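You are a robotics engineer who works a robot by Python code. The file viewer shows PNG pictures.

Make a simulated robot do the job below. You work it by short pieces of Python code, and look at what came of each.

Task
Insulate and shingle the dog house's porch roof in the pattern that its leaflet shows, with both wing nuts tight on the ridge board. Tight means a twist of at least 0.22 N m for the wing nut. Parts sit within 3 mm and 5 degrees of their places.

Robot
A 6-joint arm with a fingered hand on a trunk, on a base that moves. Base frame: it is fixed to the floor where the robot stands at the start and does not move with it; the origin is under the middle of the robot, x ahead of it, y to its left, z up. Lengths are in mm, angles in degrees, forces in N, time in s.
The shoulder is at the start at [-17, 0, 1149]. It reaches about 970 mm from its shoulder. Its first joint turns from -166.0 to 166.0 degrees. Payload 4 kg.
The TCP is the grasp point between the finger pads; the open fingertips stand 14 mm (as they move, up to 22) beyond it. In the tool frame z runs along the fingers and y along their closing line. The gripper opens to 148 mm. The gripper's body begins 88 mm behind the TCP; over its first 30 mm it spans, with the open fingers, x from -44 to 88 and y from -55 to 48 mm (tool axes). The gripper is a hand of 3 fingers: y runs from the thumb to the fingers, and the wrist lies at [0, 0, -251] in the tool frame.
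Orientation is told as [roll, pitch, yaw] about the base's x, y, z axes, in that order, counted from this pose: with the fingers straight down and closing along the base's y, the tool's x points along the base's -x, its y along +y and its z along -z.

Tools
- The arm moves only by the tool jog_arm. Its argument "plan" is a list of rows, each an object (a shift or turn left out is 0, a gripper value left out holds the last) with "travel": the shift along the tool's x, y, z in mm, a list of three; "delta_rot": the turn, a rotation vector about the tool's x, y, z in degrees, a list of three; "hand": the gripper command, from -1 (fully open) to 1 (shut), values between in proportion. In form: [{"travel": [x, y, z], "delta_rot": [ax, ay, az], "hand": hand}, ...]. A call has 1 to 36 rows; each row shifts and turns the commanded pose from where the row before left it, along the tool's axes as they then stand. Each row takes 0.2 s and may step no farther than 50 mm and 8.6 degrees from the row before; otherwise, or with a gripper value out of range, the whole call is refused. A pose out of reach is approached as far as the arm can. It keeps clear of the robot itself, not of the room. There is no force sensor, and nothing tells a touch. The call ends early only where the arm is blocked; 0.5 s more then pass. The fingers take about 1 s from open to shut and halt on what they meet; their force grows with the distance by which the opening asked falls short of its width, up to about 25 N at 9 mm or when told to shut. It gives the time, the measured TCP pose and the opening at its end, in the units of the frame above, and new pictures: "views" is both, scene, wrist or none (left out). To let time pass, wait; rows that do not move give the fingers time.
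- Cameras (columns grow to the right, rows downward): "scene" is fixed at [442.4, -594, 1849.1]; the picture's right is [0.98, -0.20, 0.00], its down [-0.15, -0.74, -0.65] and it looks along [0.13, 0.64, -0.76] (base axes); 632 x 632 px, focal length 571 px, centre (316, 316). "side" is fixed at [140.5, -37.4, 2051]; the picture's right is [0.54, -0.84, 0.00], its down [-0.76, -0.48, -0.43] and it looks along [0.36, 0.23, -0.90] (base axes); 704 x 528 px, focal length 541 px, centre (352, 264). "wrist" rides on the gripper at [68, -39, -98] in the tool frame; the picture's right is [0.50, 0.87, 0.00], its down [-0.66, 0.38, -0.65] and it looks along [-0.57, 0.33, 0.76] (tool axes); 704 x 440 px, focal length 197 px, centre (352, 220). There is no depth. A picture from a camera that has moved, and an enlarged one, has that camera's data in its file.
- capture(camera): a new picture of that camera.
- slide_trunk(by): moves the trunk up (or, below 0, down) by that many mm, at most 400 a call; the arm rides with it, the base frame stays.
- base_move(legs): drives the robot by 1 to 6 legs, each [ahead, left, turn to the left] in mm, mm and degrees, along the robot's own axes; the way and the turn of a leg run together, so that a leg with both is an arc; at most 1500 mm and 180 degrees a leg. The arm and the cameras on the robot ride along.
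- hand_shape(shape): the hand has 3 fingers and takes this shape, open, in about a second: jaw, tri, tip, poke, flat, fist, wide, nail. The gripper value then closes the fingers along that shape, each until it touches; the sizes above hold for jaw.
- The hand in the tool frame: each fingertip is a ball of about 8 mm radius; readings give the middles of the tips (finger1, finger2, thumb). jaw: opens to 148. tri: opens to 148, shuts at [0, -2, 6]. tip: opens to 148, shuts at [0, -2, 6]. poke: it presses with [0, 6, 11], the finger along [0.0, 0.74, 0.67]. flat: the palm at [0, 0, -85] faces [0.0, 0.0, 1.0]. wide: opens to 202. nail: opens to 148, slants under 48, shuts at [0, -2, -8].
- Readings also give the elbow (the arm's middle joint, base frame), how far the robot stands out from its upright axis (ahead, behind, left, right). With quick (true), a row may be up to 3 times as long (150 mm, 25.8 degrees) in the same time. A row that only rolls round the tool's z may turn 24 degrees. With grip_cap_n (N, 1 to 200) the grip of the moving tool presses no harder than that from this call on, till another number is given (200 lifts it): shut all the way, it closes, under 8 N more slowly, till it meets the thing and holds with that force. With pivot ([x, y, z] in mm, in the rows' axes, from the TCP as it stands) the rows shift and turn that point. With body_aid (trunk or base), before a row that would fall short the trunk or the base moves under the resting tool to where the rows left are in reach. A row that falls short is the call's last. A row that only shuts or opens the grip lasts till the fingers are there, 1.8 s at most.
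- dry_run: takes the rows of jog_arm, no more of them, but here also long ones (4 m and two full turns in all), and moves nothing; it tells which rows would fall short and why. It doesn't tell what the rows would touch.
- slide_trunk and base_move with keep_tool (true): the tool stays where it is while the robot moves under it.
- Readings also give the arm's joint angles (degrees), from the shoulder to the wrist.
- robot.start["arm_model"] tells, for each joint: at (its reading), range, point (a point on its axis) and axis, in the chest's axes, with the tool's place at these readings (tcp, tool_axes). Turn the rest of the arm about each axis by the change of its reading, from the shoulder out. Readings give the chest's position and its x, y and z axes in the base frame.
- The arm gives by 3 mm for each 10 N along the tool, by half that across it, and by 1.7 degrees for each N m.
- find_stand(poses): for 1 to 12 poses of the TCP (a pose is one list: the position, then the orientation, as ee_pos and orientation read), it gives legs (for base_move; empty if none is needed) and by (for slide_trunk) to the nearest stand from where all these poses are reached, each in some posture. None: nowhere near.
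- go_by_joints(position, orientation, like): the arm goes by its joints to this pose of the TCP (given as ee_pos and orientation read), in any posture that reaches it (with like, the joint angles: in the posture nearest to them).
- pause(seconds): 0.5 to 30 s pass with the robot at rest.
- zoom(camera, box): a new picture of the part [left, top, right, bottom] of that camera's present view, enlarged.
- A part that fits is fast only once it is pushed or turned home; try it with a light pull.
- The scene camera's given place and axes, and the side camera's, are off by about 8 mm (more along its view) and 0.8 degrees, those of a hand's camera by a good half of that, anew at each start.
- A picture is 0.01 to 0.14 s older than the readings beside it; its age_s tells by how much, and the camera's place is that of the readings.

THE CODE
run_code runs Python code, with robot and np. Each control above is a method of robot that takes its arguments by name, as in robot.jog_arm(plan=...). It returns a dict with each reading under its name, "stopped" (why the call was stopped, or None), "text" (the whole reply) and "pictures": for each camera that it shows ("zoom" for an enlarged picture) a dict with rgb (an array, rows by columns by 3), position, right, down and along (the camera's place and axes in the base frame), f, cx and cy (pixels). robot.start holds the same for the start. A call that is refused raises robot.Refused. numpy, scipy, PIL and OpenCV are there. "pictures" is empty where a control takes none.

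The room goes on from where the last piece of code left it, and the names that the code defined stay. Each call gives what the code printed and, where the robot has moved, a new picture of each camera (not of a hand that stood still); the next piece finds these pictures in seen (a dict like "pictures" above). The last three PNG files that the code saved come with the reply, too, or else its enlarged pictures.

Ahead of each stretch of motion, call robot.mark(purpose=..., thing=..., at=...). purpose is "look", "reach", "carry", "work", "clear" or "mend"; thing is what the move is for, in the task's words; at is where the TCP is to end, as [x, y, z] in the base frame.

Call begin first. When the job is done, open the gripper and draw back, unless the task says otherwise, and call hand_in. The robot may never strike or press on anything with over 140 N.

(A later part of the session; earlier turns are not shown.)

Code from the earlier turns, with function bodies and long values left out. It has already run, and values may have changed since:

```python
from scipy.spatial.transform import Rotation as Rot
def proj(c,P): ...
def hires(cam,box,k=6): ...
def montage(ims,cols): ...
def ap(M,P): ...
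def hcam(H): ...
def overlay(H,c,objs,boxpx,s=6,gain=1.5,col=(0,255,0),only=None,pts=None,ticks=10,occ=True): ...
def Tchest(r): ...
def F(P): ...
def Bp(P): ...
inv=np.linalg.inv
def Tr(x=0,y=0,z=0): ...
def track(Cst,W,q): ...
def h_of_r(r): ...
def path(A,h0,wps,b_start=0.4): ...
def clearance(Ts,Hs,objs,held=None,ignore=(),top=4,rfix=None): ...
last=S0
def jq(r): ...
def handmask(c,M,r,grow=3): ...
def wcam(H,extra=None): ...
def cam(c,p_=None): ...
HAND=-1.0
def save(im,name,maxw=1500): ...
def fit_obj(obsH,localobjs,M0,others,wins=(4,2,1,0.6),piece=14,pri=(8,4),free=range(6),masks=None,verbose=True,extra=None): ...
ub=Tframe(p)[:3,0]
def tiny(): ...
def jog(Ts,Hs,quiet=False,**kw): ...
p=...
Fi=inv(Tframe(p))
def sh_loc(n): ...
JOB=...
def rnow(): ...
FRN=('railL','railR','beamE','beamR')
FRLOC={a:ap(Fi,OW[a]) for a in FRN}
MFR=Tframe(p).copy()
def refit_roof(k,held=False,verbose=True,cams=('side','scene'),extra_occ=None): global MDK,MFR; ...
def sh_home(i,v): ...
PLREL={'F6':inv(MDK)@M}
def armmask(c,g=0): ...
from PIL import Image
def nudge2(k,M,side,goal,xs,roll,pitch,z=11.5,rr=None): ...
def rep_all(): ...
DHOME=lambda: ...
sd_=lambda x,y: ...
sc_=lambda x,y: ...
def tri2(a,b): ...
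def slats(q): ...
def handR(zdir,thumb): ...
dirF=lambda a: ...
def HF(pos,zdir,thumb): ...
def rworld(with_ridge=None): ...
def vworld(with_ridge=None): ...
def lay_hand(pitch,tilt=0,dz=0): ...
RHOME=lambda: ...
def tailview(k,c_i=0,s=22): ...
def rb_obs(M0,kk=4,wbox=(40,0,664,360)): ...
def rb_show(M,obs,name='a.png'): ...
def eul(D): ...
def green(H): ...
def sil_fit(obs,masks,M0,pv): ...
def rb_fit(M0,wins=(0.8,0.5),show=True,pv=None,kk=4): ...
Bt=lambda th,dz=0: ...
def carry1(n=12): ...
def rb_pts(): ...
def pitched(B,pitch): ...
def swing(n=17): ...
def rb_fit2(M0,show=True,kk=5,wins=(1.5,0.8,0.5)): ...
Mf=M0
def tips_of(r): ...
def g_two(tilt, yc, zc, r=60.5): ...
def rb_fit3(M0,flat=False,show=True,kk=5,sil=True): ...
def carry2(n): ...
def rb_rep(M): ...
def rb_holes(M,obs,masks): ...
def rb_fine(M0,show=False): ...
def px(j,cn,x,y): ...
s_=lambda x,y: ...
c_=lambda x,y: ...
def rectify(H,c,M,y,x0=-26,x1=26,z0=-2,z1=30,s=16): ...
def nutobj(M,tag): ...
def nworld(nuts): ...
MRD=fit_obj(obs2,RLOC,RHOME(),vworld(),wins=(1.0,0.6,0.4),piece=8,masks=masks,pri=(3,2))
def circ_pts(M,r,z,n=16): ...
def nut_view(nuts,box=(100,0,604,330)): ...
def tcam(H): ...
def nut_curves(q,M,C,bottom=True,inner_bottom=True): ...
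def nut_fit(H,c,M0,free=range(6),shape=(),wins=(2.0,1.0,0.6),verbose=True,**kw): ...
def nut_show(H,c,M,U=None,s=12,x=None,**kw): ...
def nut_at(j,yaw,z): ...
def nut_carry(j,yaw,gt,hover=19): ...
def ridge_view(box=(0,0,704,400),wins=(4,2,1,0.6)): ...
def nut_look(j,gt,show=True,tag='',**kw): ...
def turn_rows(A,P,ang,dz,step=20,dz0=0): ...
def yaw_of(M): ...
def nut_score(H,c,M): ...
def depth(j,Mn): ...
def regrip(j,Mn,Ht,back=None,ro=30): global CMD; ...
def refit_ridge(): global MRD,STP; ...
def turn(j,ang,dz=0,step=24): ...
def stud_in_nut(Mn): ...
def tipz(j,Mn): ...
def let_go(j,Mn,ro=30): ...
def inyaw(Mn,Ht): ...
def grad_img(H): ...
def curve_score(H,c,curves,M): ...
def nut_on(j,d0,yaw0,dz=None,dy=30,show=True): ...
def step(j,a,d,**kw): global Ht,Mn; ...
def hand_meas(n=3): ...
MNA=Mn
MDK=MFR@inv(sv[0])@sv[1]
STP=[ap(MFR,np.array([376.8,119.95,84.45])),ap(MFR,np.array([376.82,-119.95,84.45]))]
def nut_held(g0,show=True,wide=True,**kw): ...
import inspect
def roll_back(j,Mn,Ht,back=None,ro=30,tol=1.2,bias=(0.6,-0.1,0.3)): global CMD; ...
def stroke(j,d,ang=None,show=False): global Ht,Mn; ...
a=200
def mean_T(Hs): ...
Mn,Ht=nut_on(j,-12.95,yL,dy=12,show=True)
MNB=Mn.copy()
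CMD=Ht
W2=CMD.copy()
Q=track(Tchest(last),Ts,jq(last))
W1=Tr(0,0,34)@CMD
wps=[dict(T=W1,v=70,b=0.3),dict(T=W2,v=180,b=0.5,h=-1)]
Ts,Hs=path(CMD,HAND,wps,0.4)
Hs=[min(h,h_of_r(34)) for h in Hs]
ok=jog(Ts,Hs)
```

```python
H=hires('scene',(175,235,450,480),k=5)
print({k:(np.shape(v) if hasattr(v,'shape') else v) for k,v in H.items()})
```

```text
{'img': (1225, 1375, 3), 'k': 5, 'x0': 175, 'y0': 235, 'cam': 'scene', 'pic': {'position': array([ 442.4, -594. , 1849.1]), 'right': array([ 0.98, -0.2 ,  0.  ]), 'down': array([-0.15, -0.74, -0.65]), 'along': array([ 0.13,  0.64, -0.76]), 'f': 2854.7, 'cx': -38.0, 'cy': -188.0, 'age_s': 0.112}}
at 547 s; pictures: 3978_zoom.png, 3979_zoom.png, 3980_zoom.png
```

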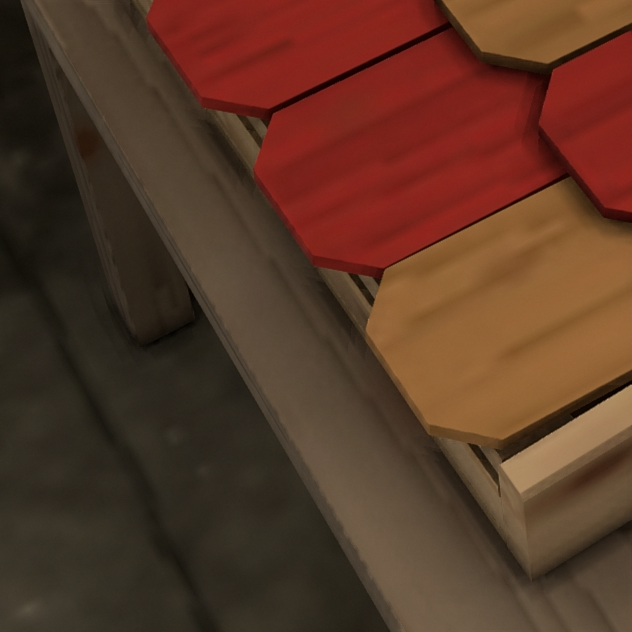

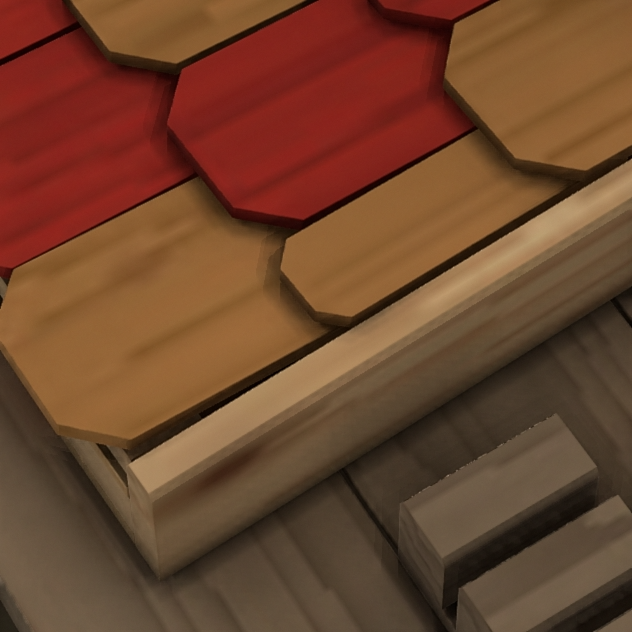

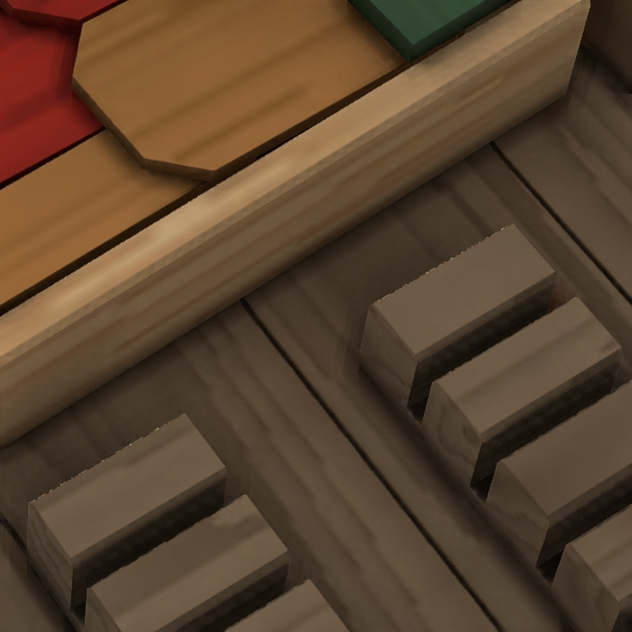

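```python
rep_all()
sv=(MFR.copy(),MDK.copy(),MRD.copy())
O=vworld(MRD);print(list(O.keys()))
im=overlay(H,cam('scene'),O,(175,235,450,480),s=5,gain=1.2,ticks=10)
save(im,'a.png')
save(Image.fromarray(np.clip(H['img']*1.25,0,255).astype(np.uint8)) if H['img'].max()>2 else Image.fromarray(np.clip(H['img']*255*1.25,0,255).astype(np.uint8)),'b.png')
```

```text
0 F6 rel deck [1.  0.1] rel frame [-0.1 -0.2] yaw 0.2
1 F5 rel deck [ 0.4 -0.2] rel frame [-0.5 -0.5] yaw 0.0
2 N5 rel deck [ 0.9 -0.1] rel frame [ 0.3 -0.4] yaw 0.3
3 F4 rel deck [0.5 0.3] rel frame [ 0.1 -0. ] yaw -0.7
4 F3 rel deck [ 0.7 -0.6] rel frame [-0.5 -0.6] yaw -0.5
5 F2 rel deck [ 0.7 -1.1] rel frame [-0.3 -1.1] yaw -0.0
6 N4 rel deck [ 0.5 -0.8] rel frame [-0.3 -0.9] yaw -0.5
7 N3 rel deck [ 0.4 -0.8] rel frame [-0.1 -0.8] yaw 0.5
8 N2 rel deck [ 0.4 -1.2] rel frame [ 0.1 -1.3] yaw 1.9
9 N1 rel deck [ 0.3 -2.1] rel frame [-0.8 -1.9] yaw 1.3
10 F1 rel deck [ 0.6 -1.3] rel frame [-0.3 -1.1] yaw 0.6
11 N0 rel deck [ 0.7 -0.6] rel frame [ 0.1 -0.4] yaw 0.2
12 F0 rel deck [ 0.6 -1. ] rel frame [ 0.2 -0.8] yaw 0.5
['railL', 'railR', 'beamE', 'beamR', '_srN', '_srF', 'slat0', 'slat1', 'slat2', 'slat3', 'slat4', 'slat5', 'deckS', 'deckR', 'deckE', 'deckB0', 'deckB1', 'deckB2', 'onF6', 'onF5', 'onN5', 'onF4', 'onF3', 'onF2', 'onN4', 'onN3', 'onN2', 'onN1', 'onF1', 'onN0', 'onF0', 'ridge']
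at 547 s; pictures: a.png, b.png
```

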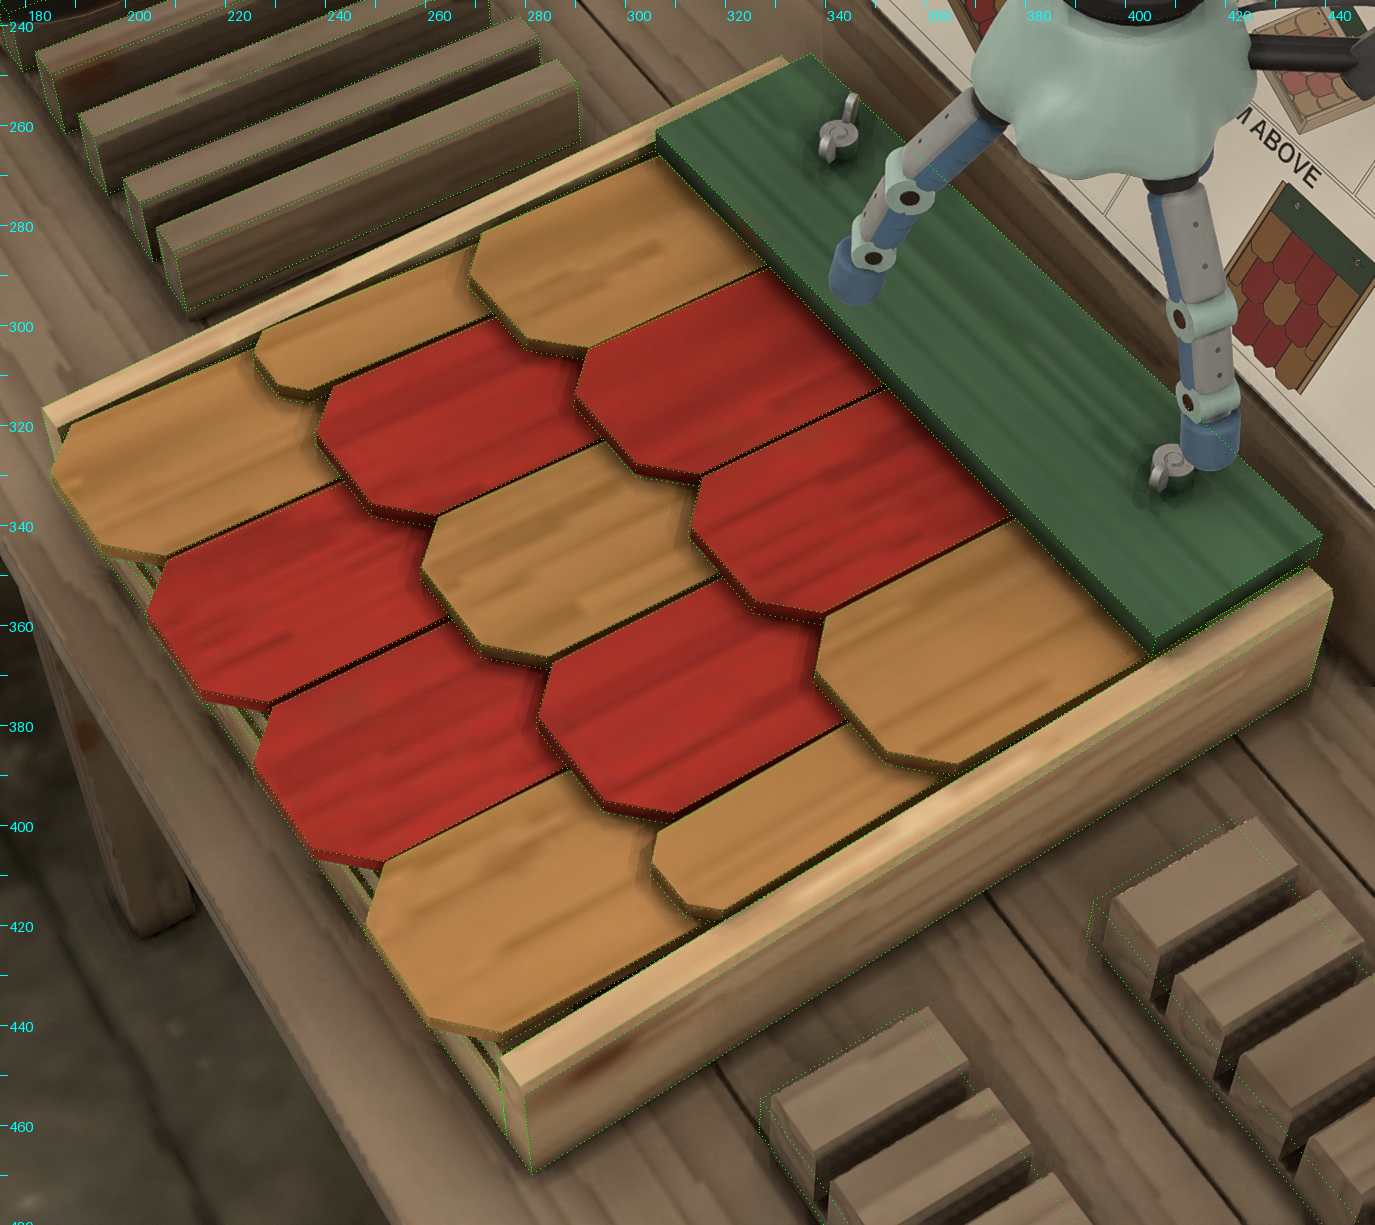

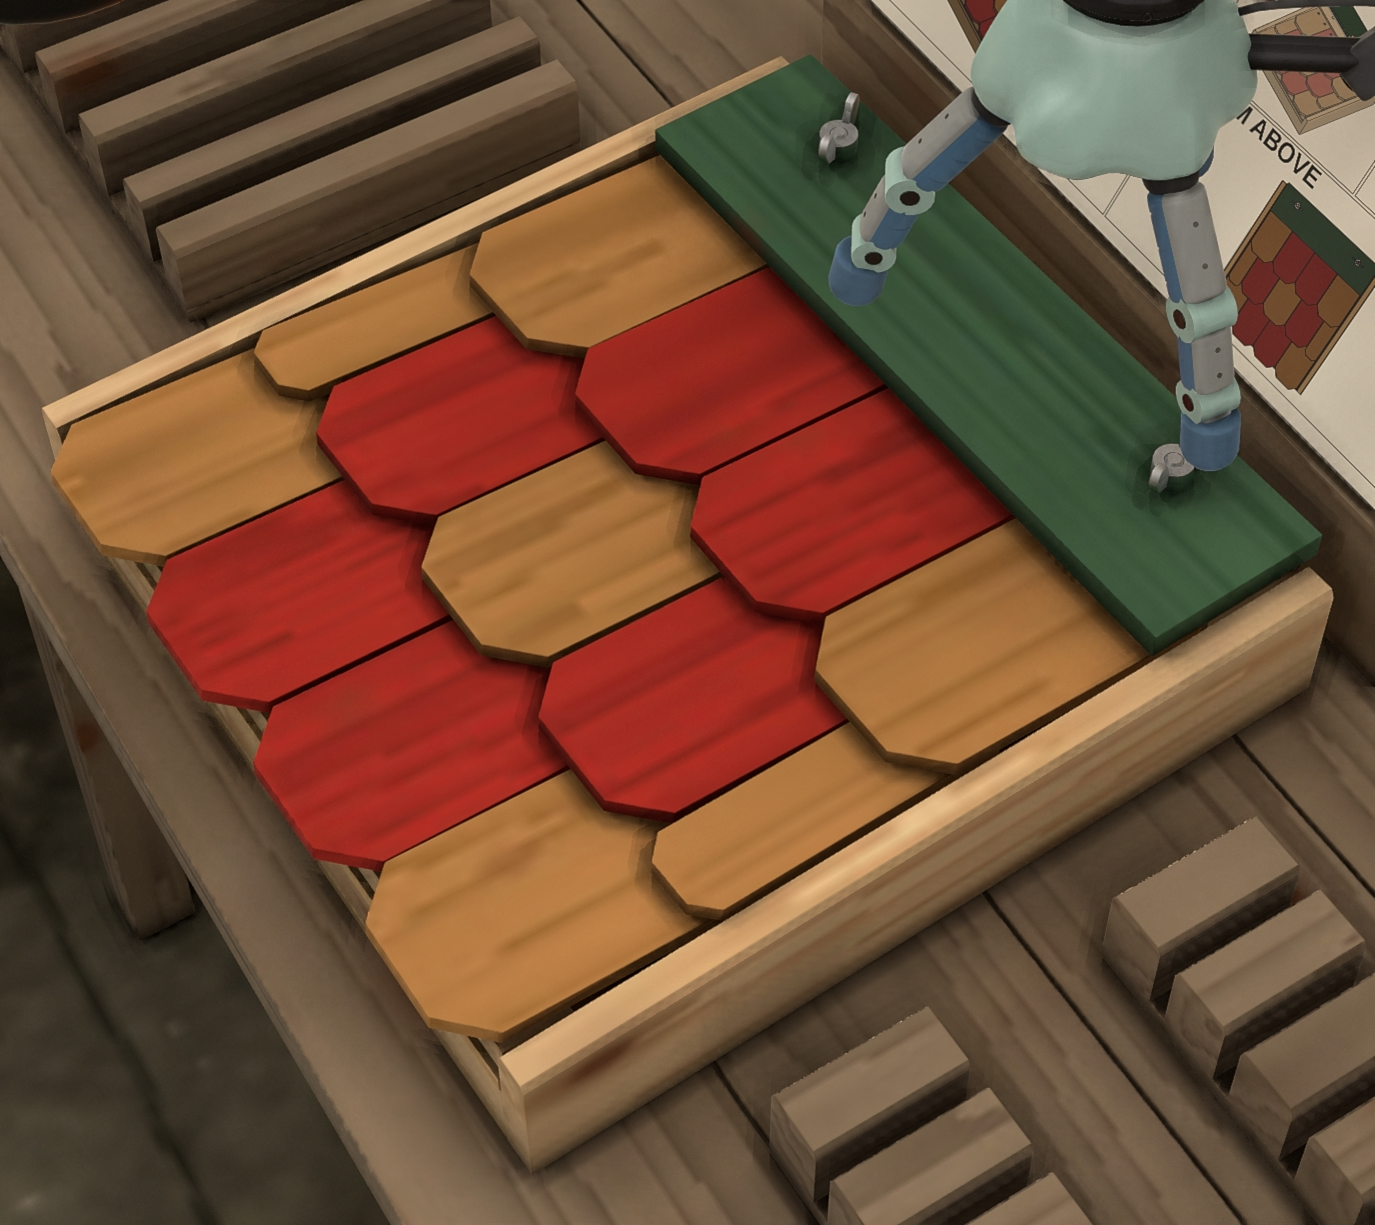

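```python
import types
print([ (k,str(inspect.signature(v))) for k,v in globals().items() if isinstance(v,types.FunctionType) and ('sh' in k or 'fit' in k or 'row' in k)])
refit_ridge()
u=proj(cam('scene'),STP[0][None])[0];Hs_=hires('scene',(int(u[0])-18,int(u[1])-22,int(u[0])+18,int(u[1])+14),k=6)
im1=nut_show(Hs_,cam('scene'),MNA,s=19)
u=proj(cam('side'),STP[0][None])[0];Hs_=hires('side',(int(u[0])-18,int(u[1])-22,int(u[0])+18,int(u[1])+14),k=6)
im2=nut_show(Hs_,cam('side'),MNA,s=19)
print(yaw_of(MNA),depth(0,MNA),yaw_of(MNB),depth(1,MNB))
save(montage([im1,im2],2),'a.png')
```

```text
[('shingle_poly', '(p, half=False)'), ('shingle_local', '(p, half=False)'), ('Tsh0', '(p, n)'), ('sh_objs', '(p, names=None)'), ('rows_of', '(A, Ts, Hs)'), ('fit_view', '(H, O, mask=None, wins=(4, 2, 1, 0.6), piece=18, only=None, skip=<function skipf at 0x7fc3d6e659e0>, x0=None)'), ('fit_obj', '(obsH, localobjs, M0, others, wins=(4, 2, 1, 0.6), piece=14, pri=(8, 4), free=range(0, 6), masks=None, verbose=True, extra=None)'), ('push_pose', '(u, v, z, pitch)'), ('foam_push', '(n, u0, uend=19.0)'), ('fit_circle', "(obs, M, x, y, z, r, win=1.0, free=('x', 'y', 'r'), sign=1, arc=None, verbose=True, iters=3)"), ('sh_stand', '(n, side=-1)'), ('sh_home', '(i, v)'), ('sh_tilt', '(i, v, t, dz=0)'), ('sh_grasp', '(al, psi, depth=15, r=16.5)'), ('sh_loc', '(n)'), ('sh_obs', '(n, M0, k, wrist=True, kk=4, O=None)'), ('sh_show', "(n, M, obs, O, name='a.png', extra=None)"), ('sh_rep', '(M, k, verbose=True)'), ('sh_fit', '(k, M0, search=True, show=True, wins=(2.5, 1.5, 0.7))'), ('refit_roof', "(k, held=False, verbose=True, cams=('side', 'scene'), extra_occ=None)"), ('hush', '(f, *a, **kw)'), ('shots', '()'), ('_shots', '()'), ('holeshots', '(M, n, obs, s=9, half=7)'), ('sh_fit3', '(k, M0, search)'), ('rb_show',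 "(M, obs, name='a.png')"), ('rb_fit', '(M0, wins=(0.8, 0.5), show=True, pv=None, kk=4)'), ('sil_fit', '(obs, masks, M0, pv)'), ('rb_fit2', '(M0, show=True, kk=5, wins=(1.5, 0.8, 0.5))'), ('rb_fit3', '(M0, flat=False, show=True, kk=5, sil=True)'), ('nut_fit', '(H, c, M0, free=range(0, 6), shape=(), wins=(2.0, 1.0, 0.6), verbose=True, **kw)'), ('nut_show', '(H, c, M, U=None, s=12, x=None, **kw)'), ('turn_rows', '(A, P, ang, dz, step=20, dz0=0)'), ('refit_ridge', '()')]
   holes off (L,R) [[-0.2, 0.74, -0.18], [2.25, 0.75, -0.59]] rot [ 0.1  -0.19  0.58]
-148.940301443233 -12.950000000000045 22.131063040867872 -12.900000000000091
at 547 s; pictures: a.png
```

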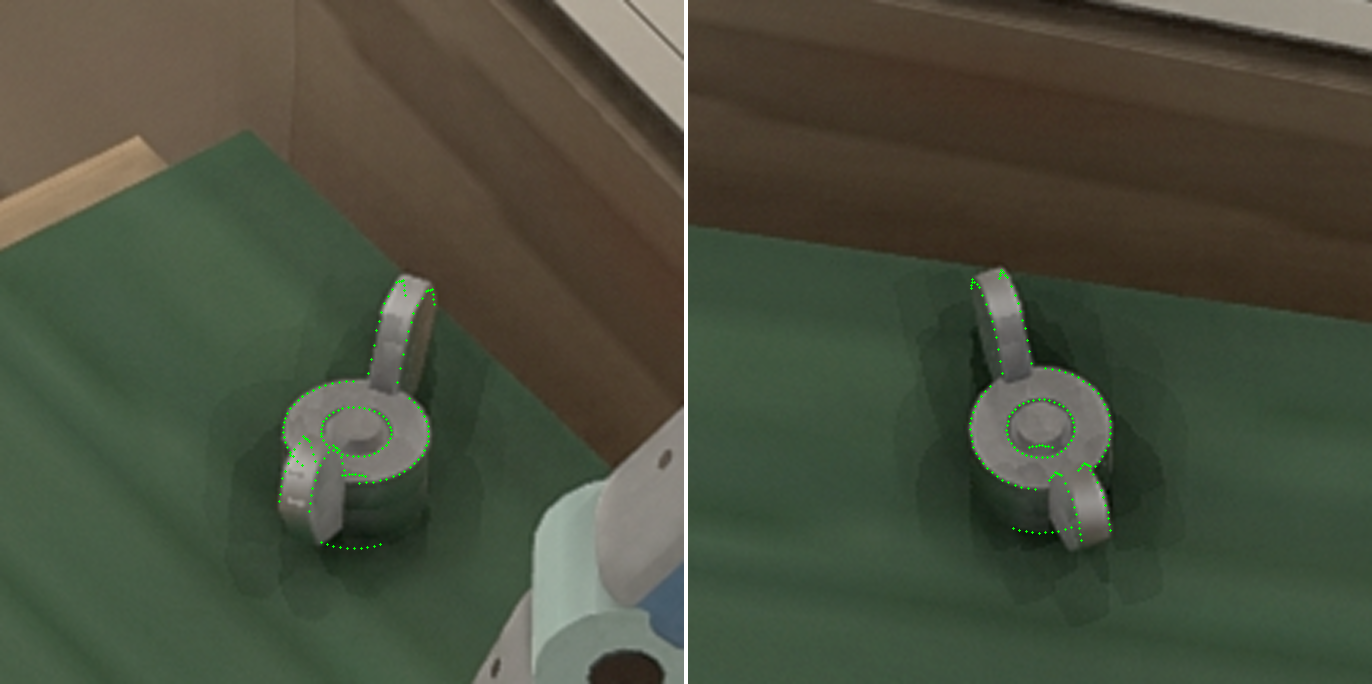

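```python
c,H_,v,Hw=ridge_view();print('wrist view med',v['med'],F(H_[:3,3]).round(1))
Hsc=H;msc=armmask('scene',4)
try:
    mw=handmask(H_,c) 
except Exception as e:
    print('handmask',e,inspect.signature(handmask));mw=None
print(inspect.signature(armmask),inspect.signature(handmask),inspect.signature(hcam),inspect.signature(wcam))
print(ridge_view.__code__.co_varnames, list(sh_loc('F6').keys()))
O=vworld(MRD);O.update(nutobj(MNA,'a'));O.update(nutobj(MNB,'b'))
im=overlay(Hw,c,O,(190,0,480,300),s=4,gain=1.4,ticks=20);save(im,'a.png')
```

```text
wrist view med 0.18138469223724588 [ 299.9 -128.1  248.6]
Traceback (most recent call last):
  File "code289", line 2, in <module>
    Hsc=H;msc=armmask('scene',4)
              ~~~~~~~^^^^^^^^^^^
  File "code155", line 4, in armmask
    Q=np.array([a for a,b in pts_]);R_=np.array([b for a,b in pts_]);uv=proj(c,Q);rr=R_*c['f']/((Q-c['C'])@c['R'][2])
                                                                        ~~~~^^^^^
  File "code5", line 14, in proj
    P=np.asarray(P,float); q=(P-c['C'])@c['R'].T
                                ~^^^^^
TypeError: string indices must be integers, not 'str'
at 547 s; pictures: 3998_zoom.png, 3999_zoom.png, 4000_zoom.png
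```

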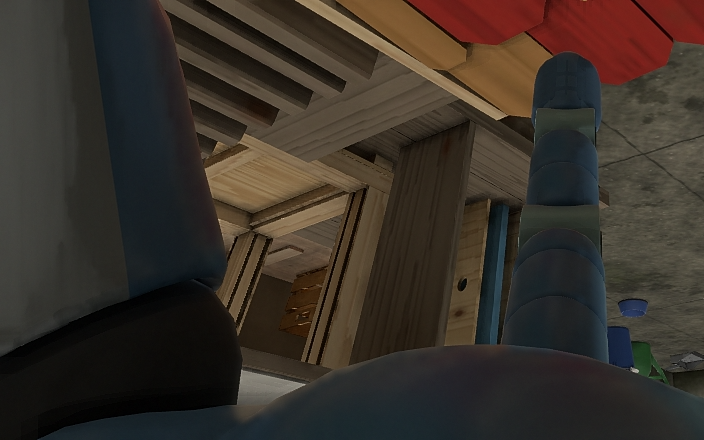

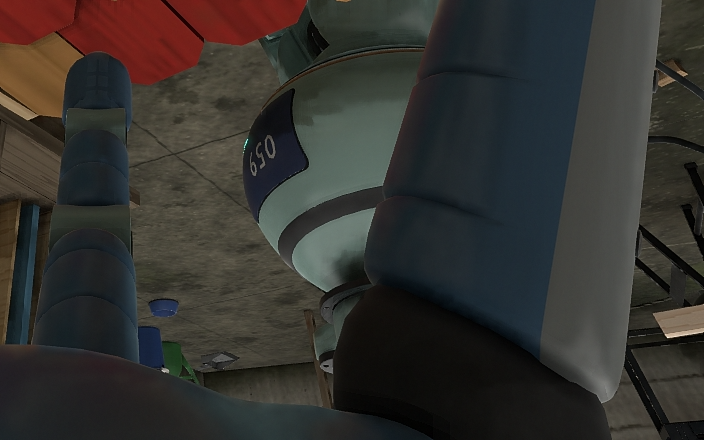

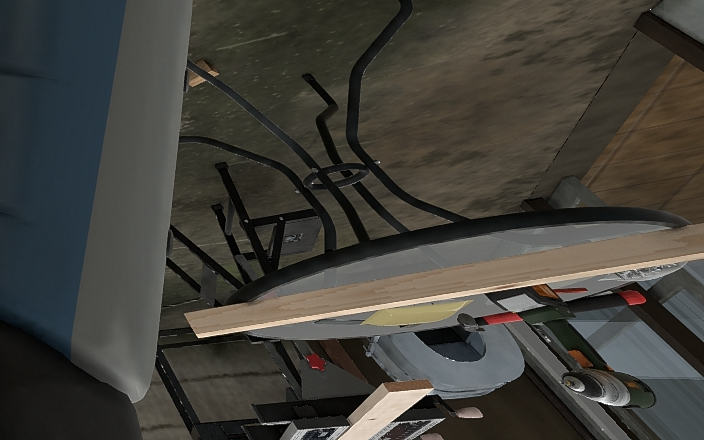

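```python
Hsc=hires('scene',(175,235,450,480),k=5);cs=cam('scene');msc=armmask(cs,4)
Hsd=hires('side',(275,195,490,405),k=5);cd=cam('side');msd=armmask(cd,4)
O=vworld(MRD);O.update(nutobj(MNA,'a'));O.update(nutobj(MNB,'b'))
# frame first
Mf=fit_obj([(Hsc,cs),(Hsd,cd)],FRLOC,MFR,{a:b for a,b in O.items() if a not in FRN},wins=(1.0,0.6,0.4),free=(0,1,5),masks=[msc,msd],verbose=False)
a=inv(MFR)@Mf;print('frame since last fit',a[:2,3].round(2),'yaw %.2f'%np.degrees(np.arctan2(a[1,0],a[0,0])))
a=Fi@Mf;print('frame since start',a[:2,3].round(2),'yaw %.2f'%np.degrees(np.arctan2(a[1,0],a[0,0])))
FIN={}
for k,(n,i,v_) in enumerate(JOB):
    M0=MDK@PLREL[n];oth={a:b for a,b in O.items() if a!='on'+n}
    M=fit_obj([(Hsc,cs),(Hsd,cd)],sh_loc(n),M0,oth,wins=(1.2,0.7,0.4),piece=8,free=(0,1,5),masks=[msc,msd],verbose=False);FIN[n]=M
    Hm=sh_home(i,v_);Hf=Mf@inv(MFR)@DHOME()@inv(MDK)@Hm;cc=np.array([-75,0,4.])
    print(k,n,'moved',(ap(inv(M0)@M,cc)-cc)[:2].round(1),'| rel frame',(ap(inv(Hf)@M,cc)-cc).round(1),'yaw %.1f'%Rot.from_matrix((inv(Hf)@M)[:3,:3]).as_euler('xyz',degrees=True)[2])
im=overlay(Hw,c,O,(190,0,480,300),s=4,gain=1.4,ticks=20);save(im,'a.png')
```

```text
Traceback (most recent call last):
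  File "code290", line 5, in <module>
    Mf=fit_obj([(Hsc,cs),(Hsd,cd)],FRLOC,MFR,{a:b for a,b in O.items() if a not in FRN},wins=(1.0,0.6,0.4),free=(0,1,5),masks=[msc,msd],verbose=False)
  File "code34", line 12, in fit_obj
    O={**{'_'+k:V for k,V in others.items()},**ob(x)}
                                               ~~^^^
  File "code34", line 10, in <lambda>
    ob=lambda x:{k:ap(pose(x),V) for k,V in localobjs.items()}
                      ~~~~^^^
  File "code34", line 9, in <lambda>
    pose=lambda x:M0@T(Rv(cd(x,'x')[3:]),cd(x,'x')[:3])
                          ~~^^^^^^^
TypeError: 'dict' object is not callable
at 547 s; pictures: 4010_zoom.png, 4011_zoom.png, 4012_zoom.png
```

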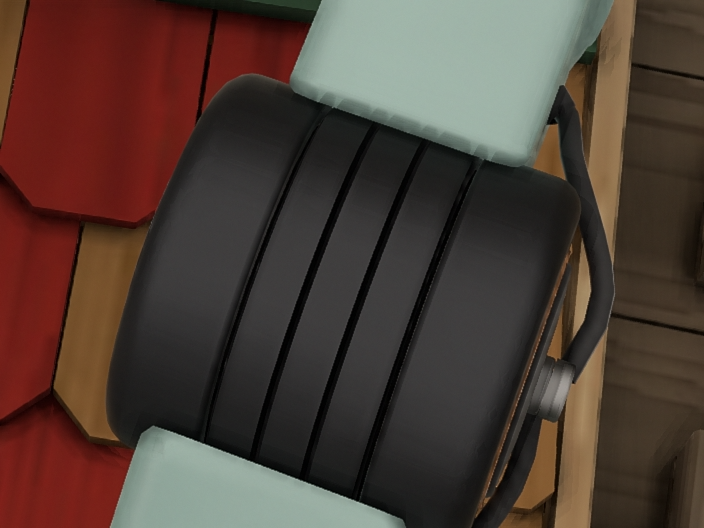

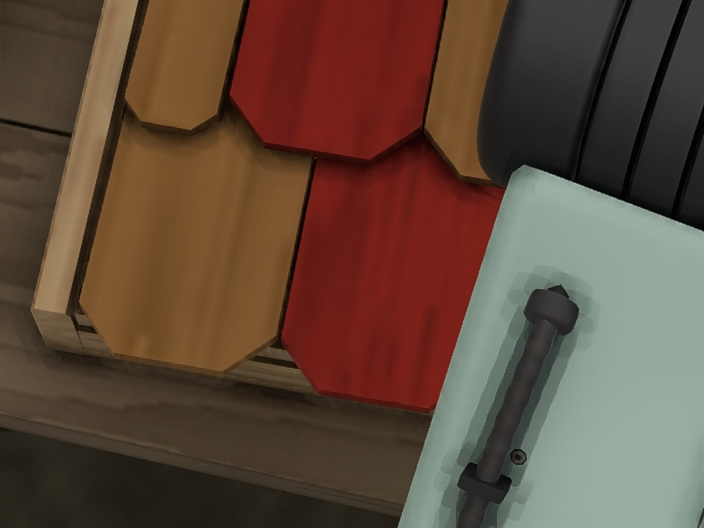

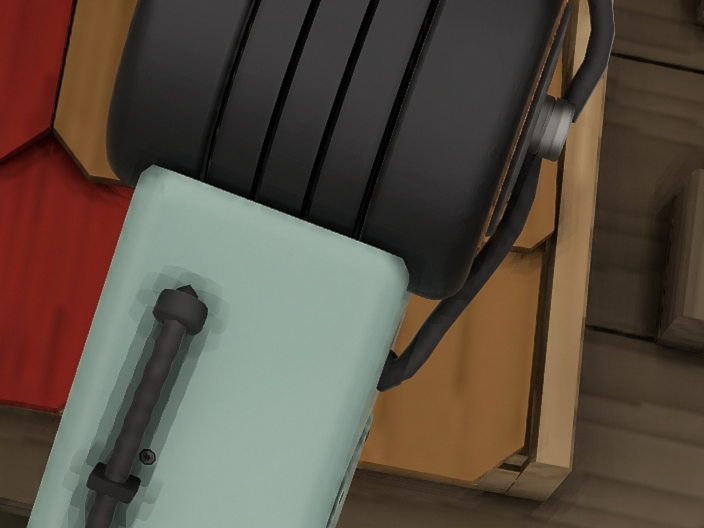

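```python
def names(co):
    s=set(co.co_names)
    for k in co.co_consts:
        if isinstance(k,types.CodeType): s|=names(k)
    return s
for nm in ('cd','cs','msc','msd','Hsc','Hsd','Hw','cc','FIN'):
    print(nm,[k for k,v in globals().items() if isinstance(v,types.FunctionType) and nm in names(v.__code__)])
def consts(co):
    out=[]
    for k in co.co_consts: out+= consts(k) if isinstance(k,types.CodeType) else [k]
    return out
print(consts(fit_obj.__code__));print(consts(cam.__code__),names(cam.__code__));print([k for k in p if k[:2] in('si','sc')][:20])
tiny()
```

```text
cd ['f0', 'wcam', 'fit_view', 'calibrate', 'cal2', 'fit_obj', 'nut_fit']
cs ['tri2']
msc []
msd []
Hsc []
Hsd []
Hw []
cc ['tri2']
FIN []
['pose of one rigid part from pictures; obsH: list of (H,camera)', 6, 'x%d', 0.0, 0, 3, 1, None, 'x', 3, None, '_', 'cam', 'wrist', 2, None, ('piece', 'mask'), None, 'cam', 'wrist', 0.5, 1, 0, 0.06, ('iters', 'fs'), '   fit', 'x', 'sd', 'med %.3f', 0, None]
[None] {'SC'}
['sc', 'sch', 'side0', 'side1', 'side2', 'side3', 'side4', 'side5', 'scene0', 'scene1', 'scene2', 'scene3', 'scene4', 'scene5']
at 547 s; pictures: a.png
```

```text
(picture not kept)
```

```python
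cSD=cd
def cd(p,n): return np.array([p.get(n+str(i),0.0) for i in range(6)])
OB=[(Hsc,cam('scene')),(Hsd,cSD)];MS=[msc,msd]
Mf=fit_obj(OB,FRLOC,MFR,{a:b for a,b in O.items() if a not in FRN},wins=(1.0,0.6,0.4),free=(0,1,5),masks=MS,verbose=False)
a=inv(MFR)@Mf;print('frame since last fit',a[:2,3].round(2),'yaw %.2f'%np.degrees(np.arctan2(a[1,0],a[0,0])))
a=Fi@Mf;print('frame since start',a[:2,3].round(2),'yaw %.2f'%np.degrees(np.arctan2(a[1,0],a[0,0])))
FIN={}
for k,(n,i,v_) in enumerate(JOB):
    M0=MDK@PLREL[n];oth={a:b for a,b in O.items() if a!='on'+n}
    M=fit_obj(OB,sh_loc(n),M0,oth,wins=(1.2,0.7,0.4),piece=8,free=(0,1,5),masks=MS,verbose=False);FIN[n]=M
    Hm=sh_home(i,v_);Hf=Mf@inv(MFR)@DHOME()@inv(MDK)@Hm;c75=np.array([-75,0,4.])
    print(k,n,'moved',(ap(inv(M0)@M,c75)-c75)[:2].round(1),'| rel frame',(ap(inv(Hf)@M,c75)-c75).round(1),'yaw %.1f'%Rot.from_matrix((inv(Hf)@M)[:3,:3]).as_euler('xyz',degrees=True)[2])
im=overlay(Hw,c,O,(190,0,480,300),s=4,gain=1.4,ticks=20);save(im,'a.png')
```

```text
frame since last fit [ 0.04 -0.  ] yaw -0.01
frame since start [-0.8 -0.5] yaw 0.05
Traceback (most recent call last):
  File "code292", line 10, in <module>
    M=fit_obj(OB,sh_loc(n),M0,oth,wins=(1.2,0.7,0.4),piece=8,free=(0,1,5),masks=MS,verbose=False);FIN[n]=M
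  File "code34", line 12, in fit_obj
    O={**{'_'+k:V for k,V in others.items()},**ob(x)}
                                               ~~^^^
  File "code34", line 10, in <lambda>
    ob=lambda x:{k:ap(pose(x),V) for k,V in localobjs.items()}
                                            ^^^^^^^^^^^^^^^
AttributeError: 'numpy.ndarray' object has no attribute 'items'. Did you mean: 'item'?
at 547 s; pictures: none, as the robot has not moved
```

```python
for k,(n,i,v_) in enumerate(JOB):
    M0=MDK@PLREL[n];oth={a:b for a,b in O.items() if a!='on'+n}
    M=fit_obj(OB,{n:sh_loc(n)},M0,oth,wins=(1.2,0.7,0.4),piece=8,free=(0,1,5),masks=MS,verbose=False);FIN[n]=M
    Hm=sh_home(i,v_);Hf=Mf@inv(MFR)@DHOME()@inv(MDK)@Hm;c75=np.array([-75,0,4.])
    print(k,n,'moved',(ap(inv(M0)@M,c75)-c75)[:2].round(1),'| rel frame',(ap(inv(Hf)@M,c75)-c75).round(1),'yaw %.1f'%Rot.from_matrix((inv(Hf)@M)[:3,:3]).as_euler('xyz',degrees=True)[2])
im=overlay(Hw,c,O,(190,0,480,300),s=4,gain=1.4,ticks=20);save(im,'a.png')
```

```text
0 F6 moved [0.4 0.3] | rel frame [ 0.2  0.1 -0.1] yaw 0.1
1 F5 moved [0.6 1. ] | rel frame [ 0.1  0.5 -0.1] yaw 0.3
2 N5 moved [0.3 0.5] | rel frame [ 0.6  0.1 -0.1] yaw 0.2
3 F4 moved [0.4 0.3] | rel frame [ 0.4  0.3 -0. ] yaw -0.7
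4 F3 moved [0.4 0.6] | rel frame [-0.1  0.  -0.1] yaw -0.4
5 F2 moved [0.5 0.7] | rel frame [ 0.2 -0.4 -0.1] yaw 0.4
6 N4 moved [0.5 0.5] | rel frame [ 0.2 -0.3 -0.1] yaw -0.5
7 N3 moved [0.6 0.3] | rel frame [ 0.5 -0.6 -0.1] yaw 0.2
8 N2 moved [0.6 0.4] | rel frame [ 0.6 -0.9 -0.1] yaw 2.2
9 N1 moved [0.5 0.2] | rel frame [-0.4 -1.7 -0.1] yaw 1.2
10 F1 moved [0.7 1.7] | rel frame [ 0.4  0.6 -0.1] yaw 1.5
11 N0 moved [ 0.4 -0.2] | rel frame [ 0.4 -0.5 -0.1] yaw 0.5
12 F0 moved [0.3 0.2] | rel frame [ 0.5 -0.5 -0.1] yaw 0.6
at 547 s; pictures: a.png
```

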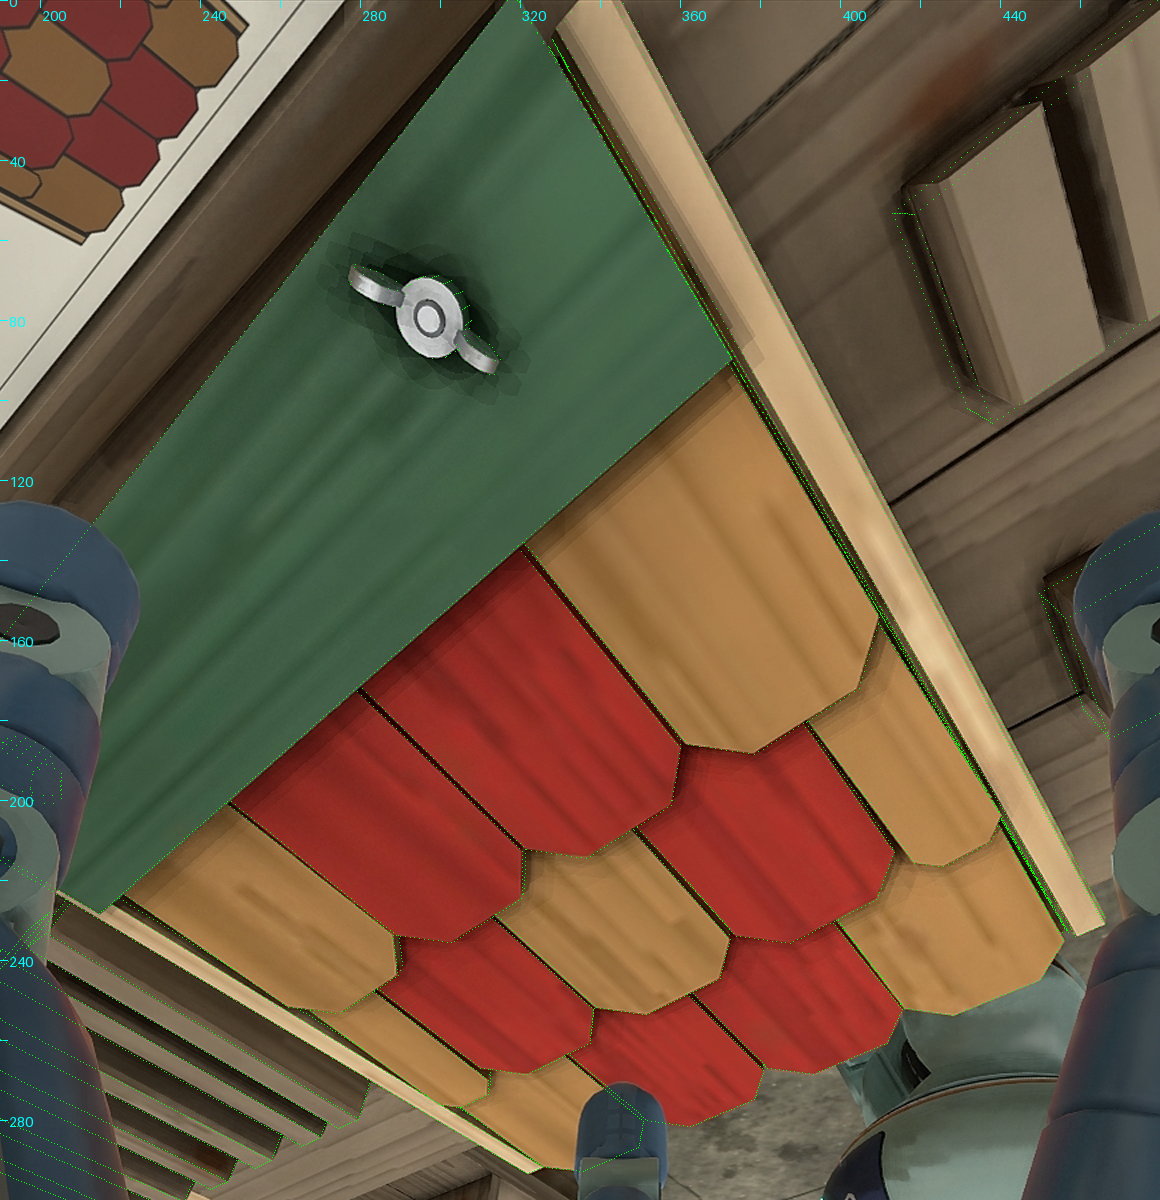

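```python
def img(Hx,g=1.15):
    a=Hx['img'];a=a*255 if a.max()<=2 else a
    return Image.fromarray(np.clip(a*g,0,255).astype(np.uint8))
save(img(hires('side',(312,58,524,222),k=6)),'a.png')
save(img(hires('scene',(385,150,550,345),k=6)),'b.png')
print(last['width'],last['ee_pos'])
```

```text
147.6 [725.5, 75.1, 1079.0]
at 547 s; pictures: a.png, b.png
```

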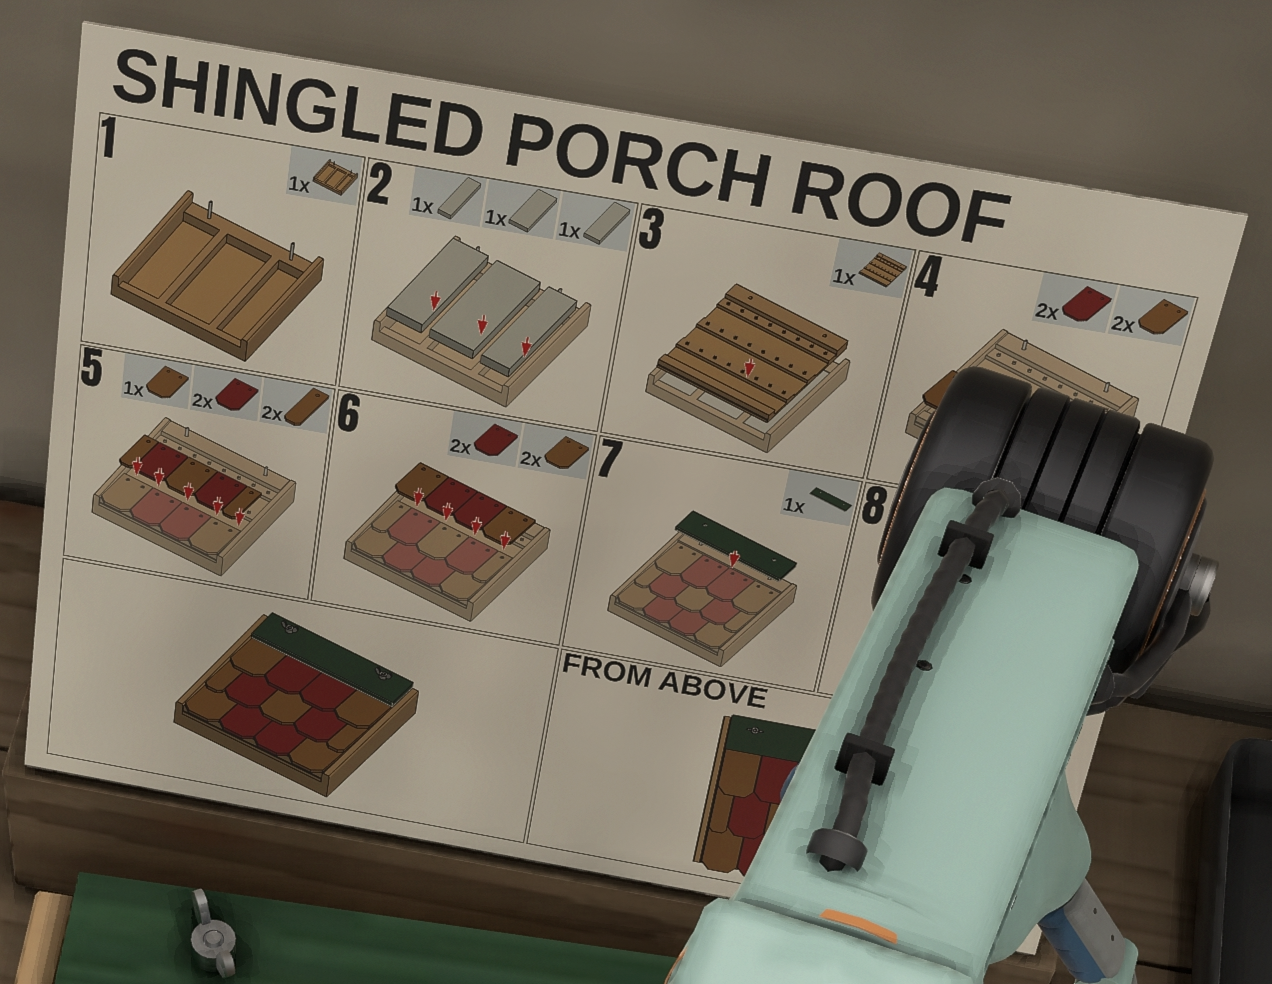

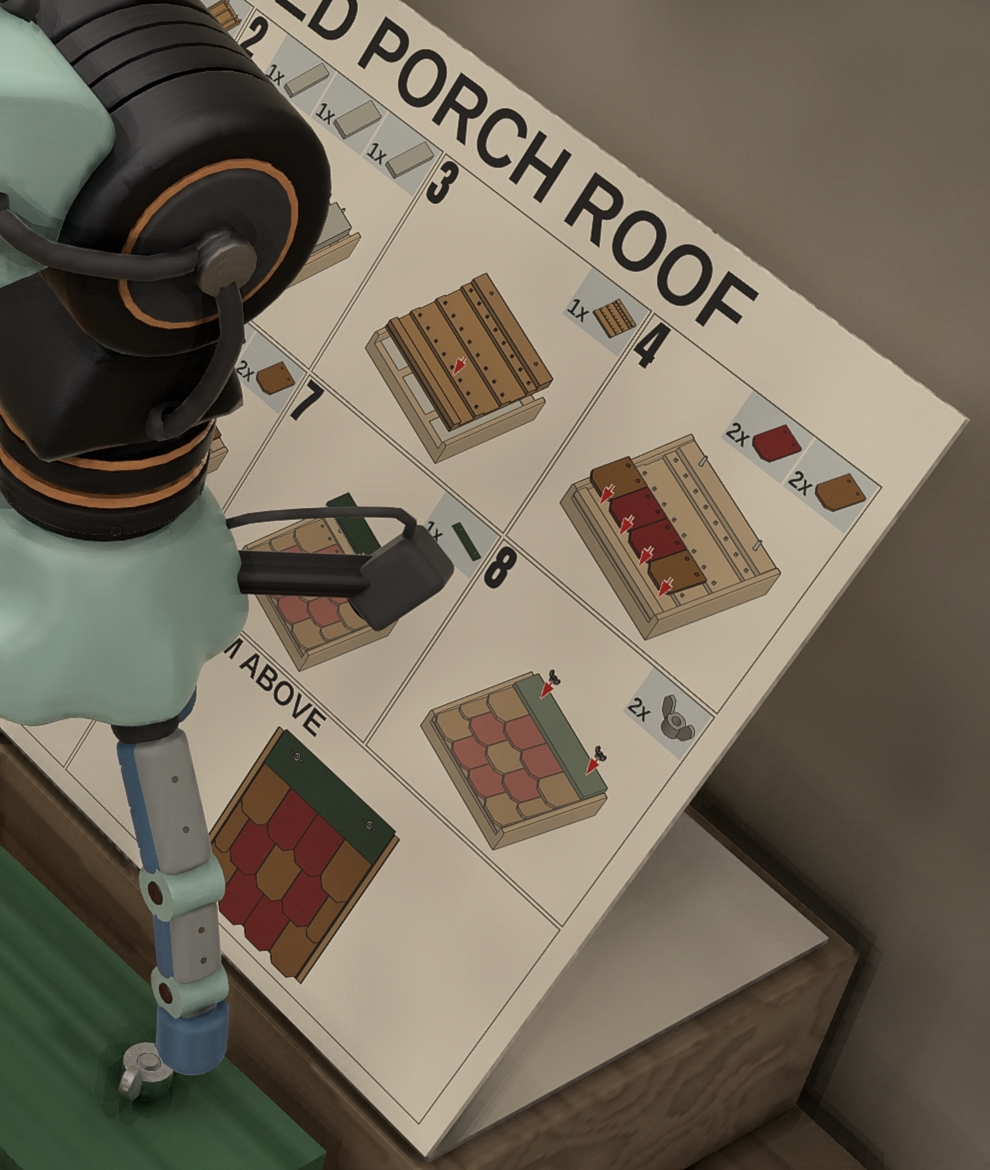

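Request:
hand_in()

```text
Handed in.
```

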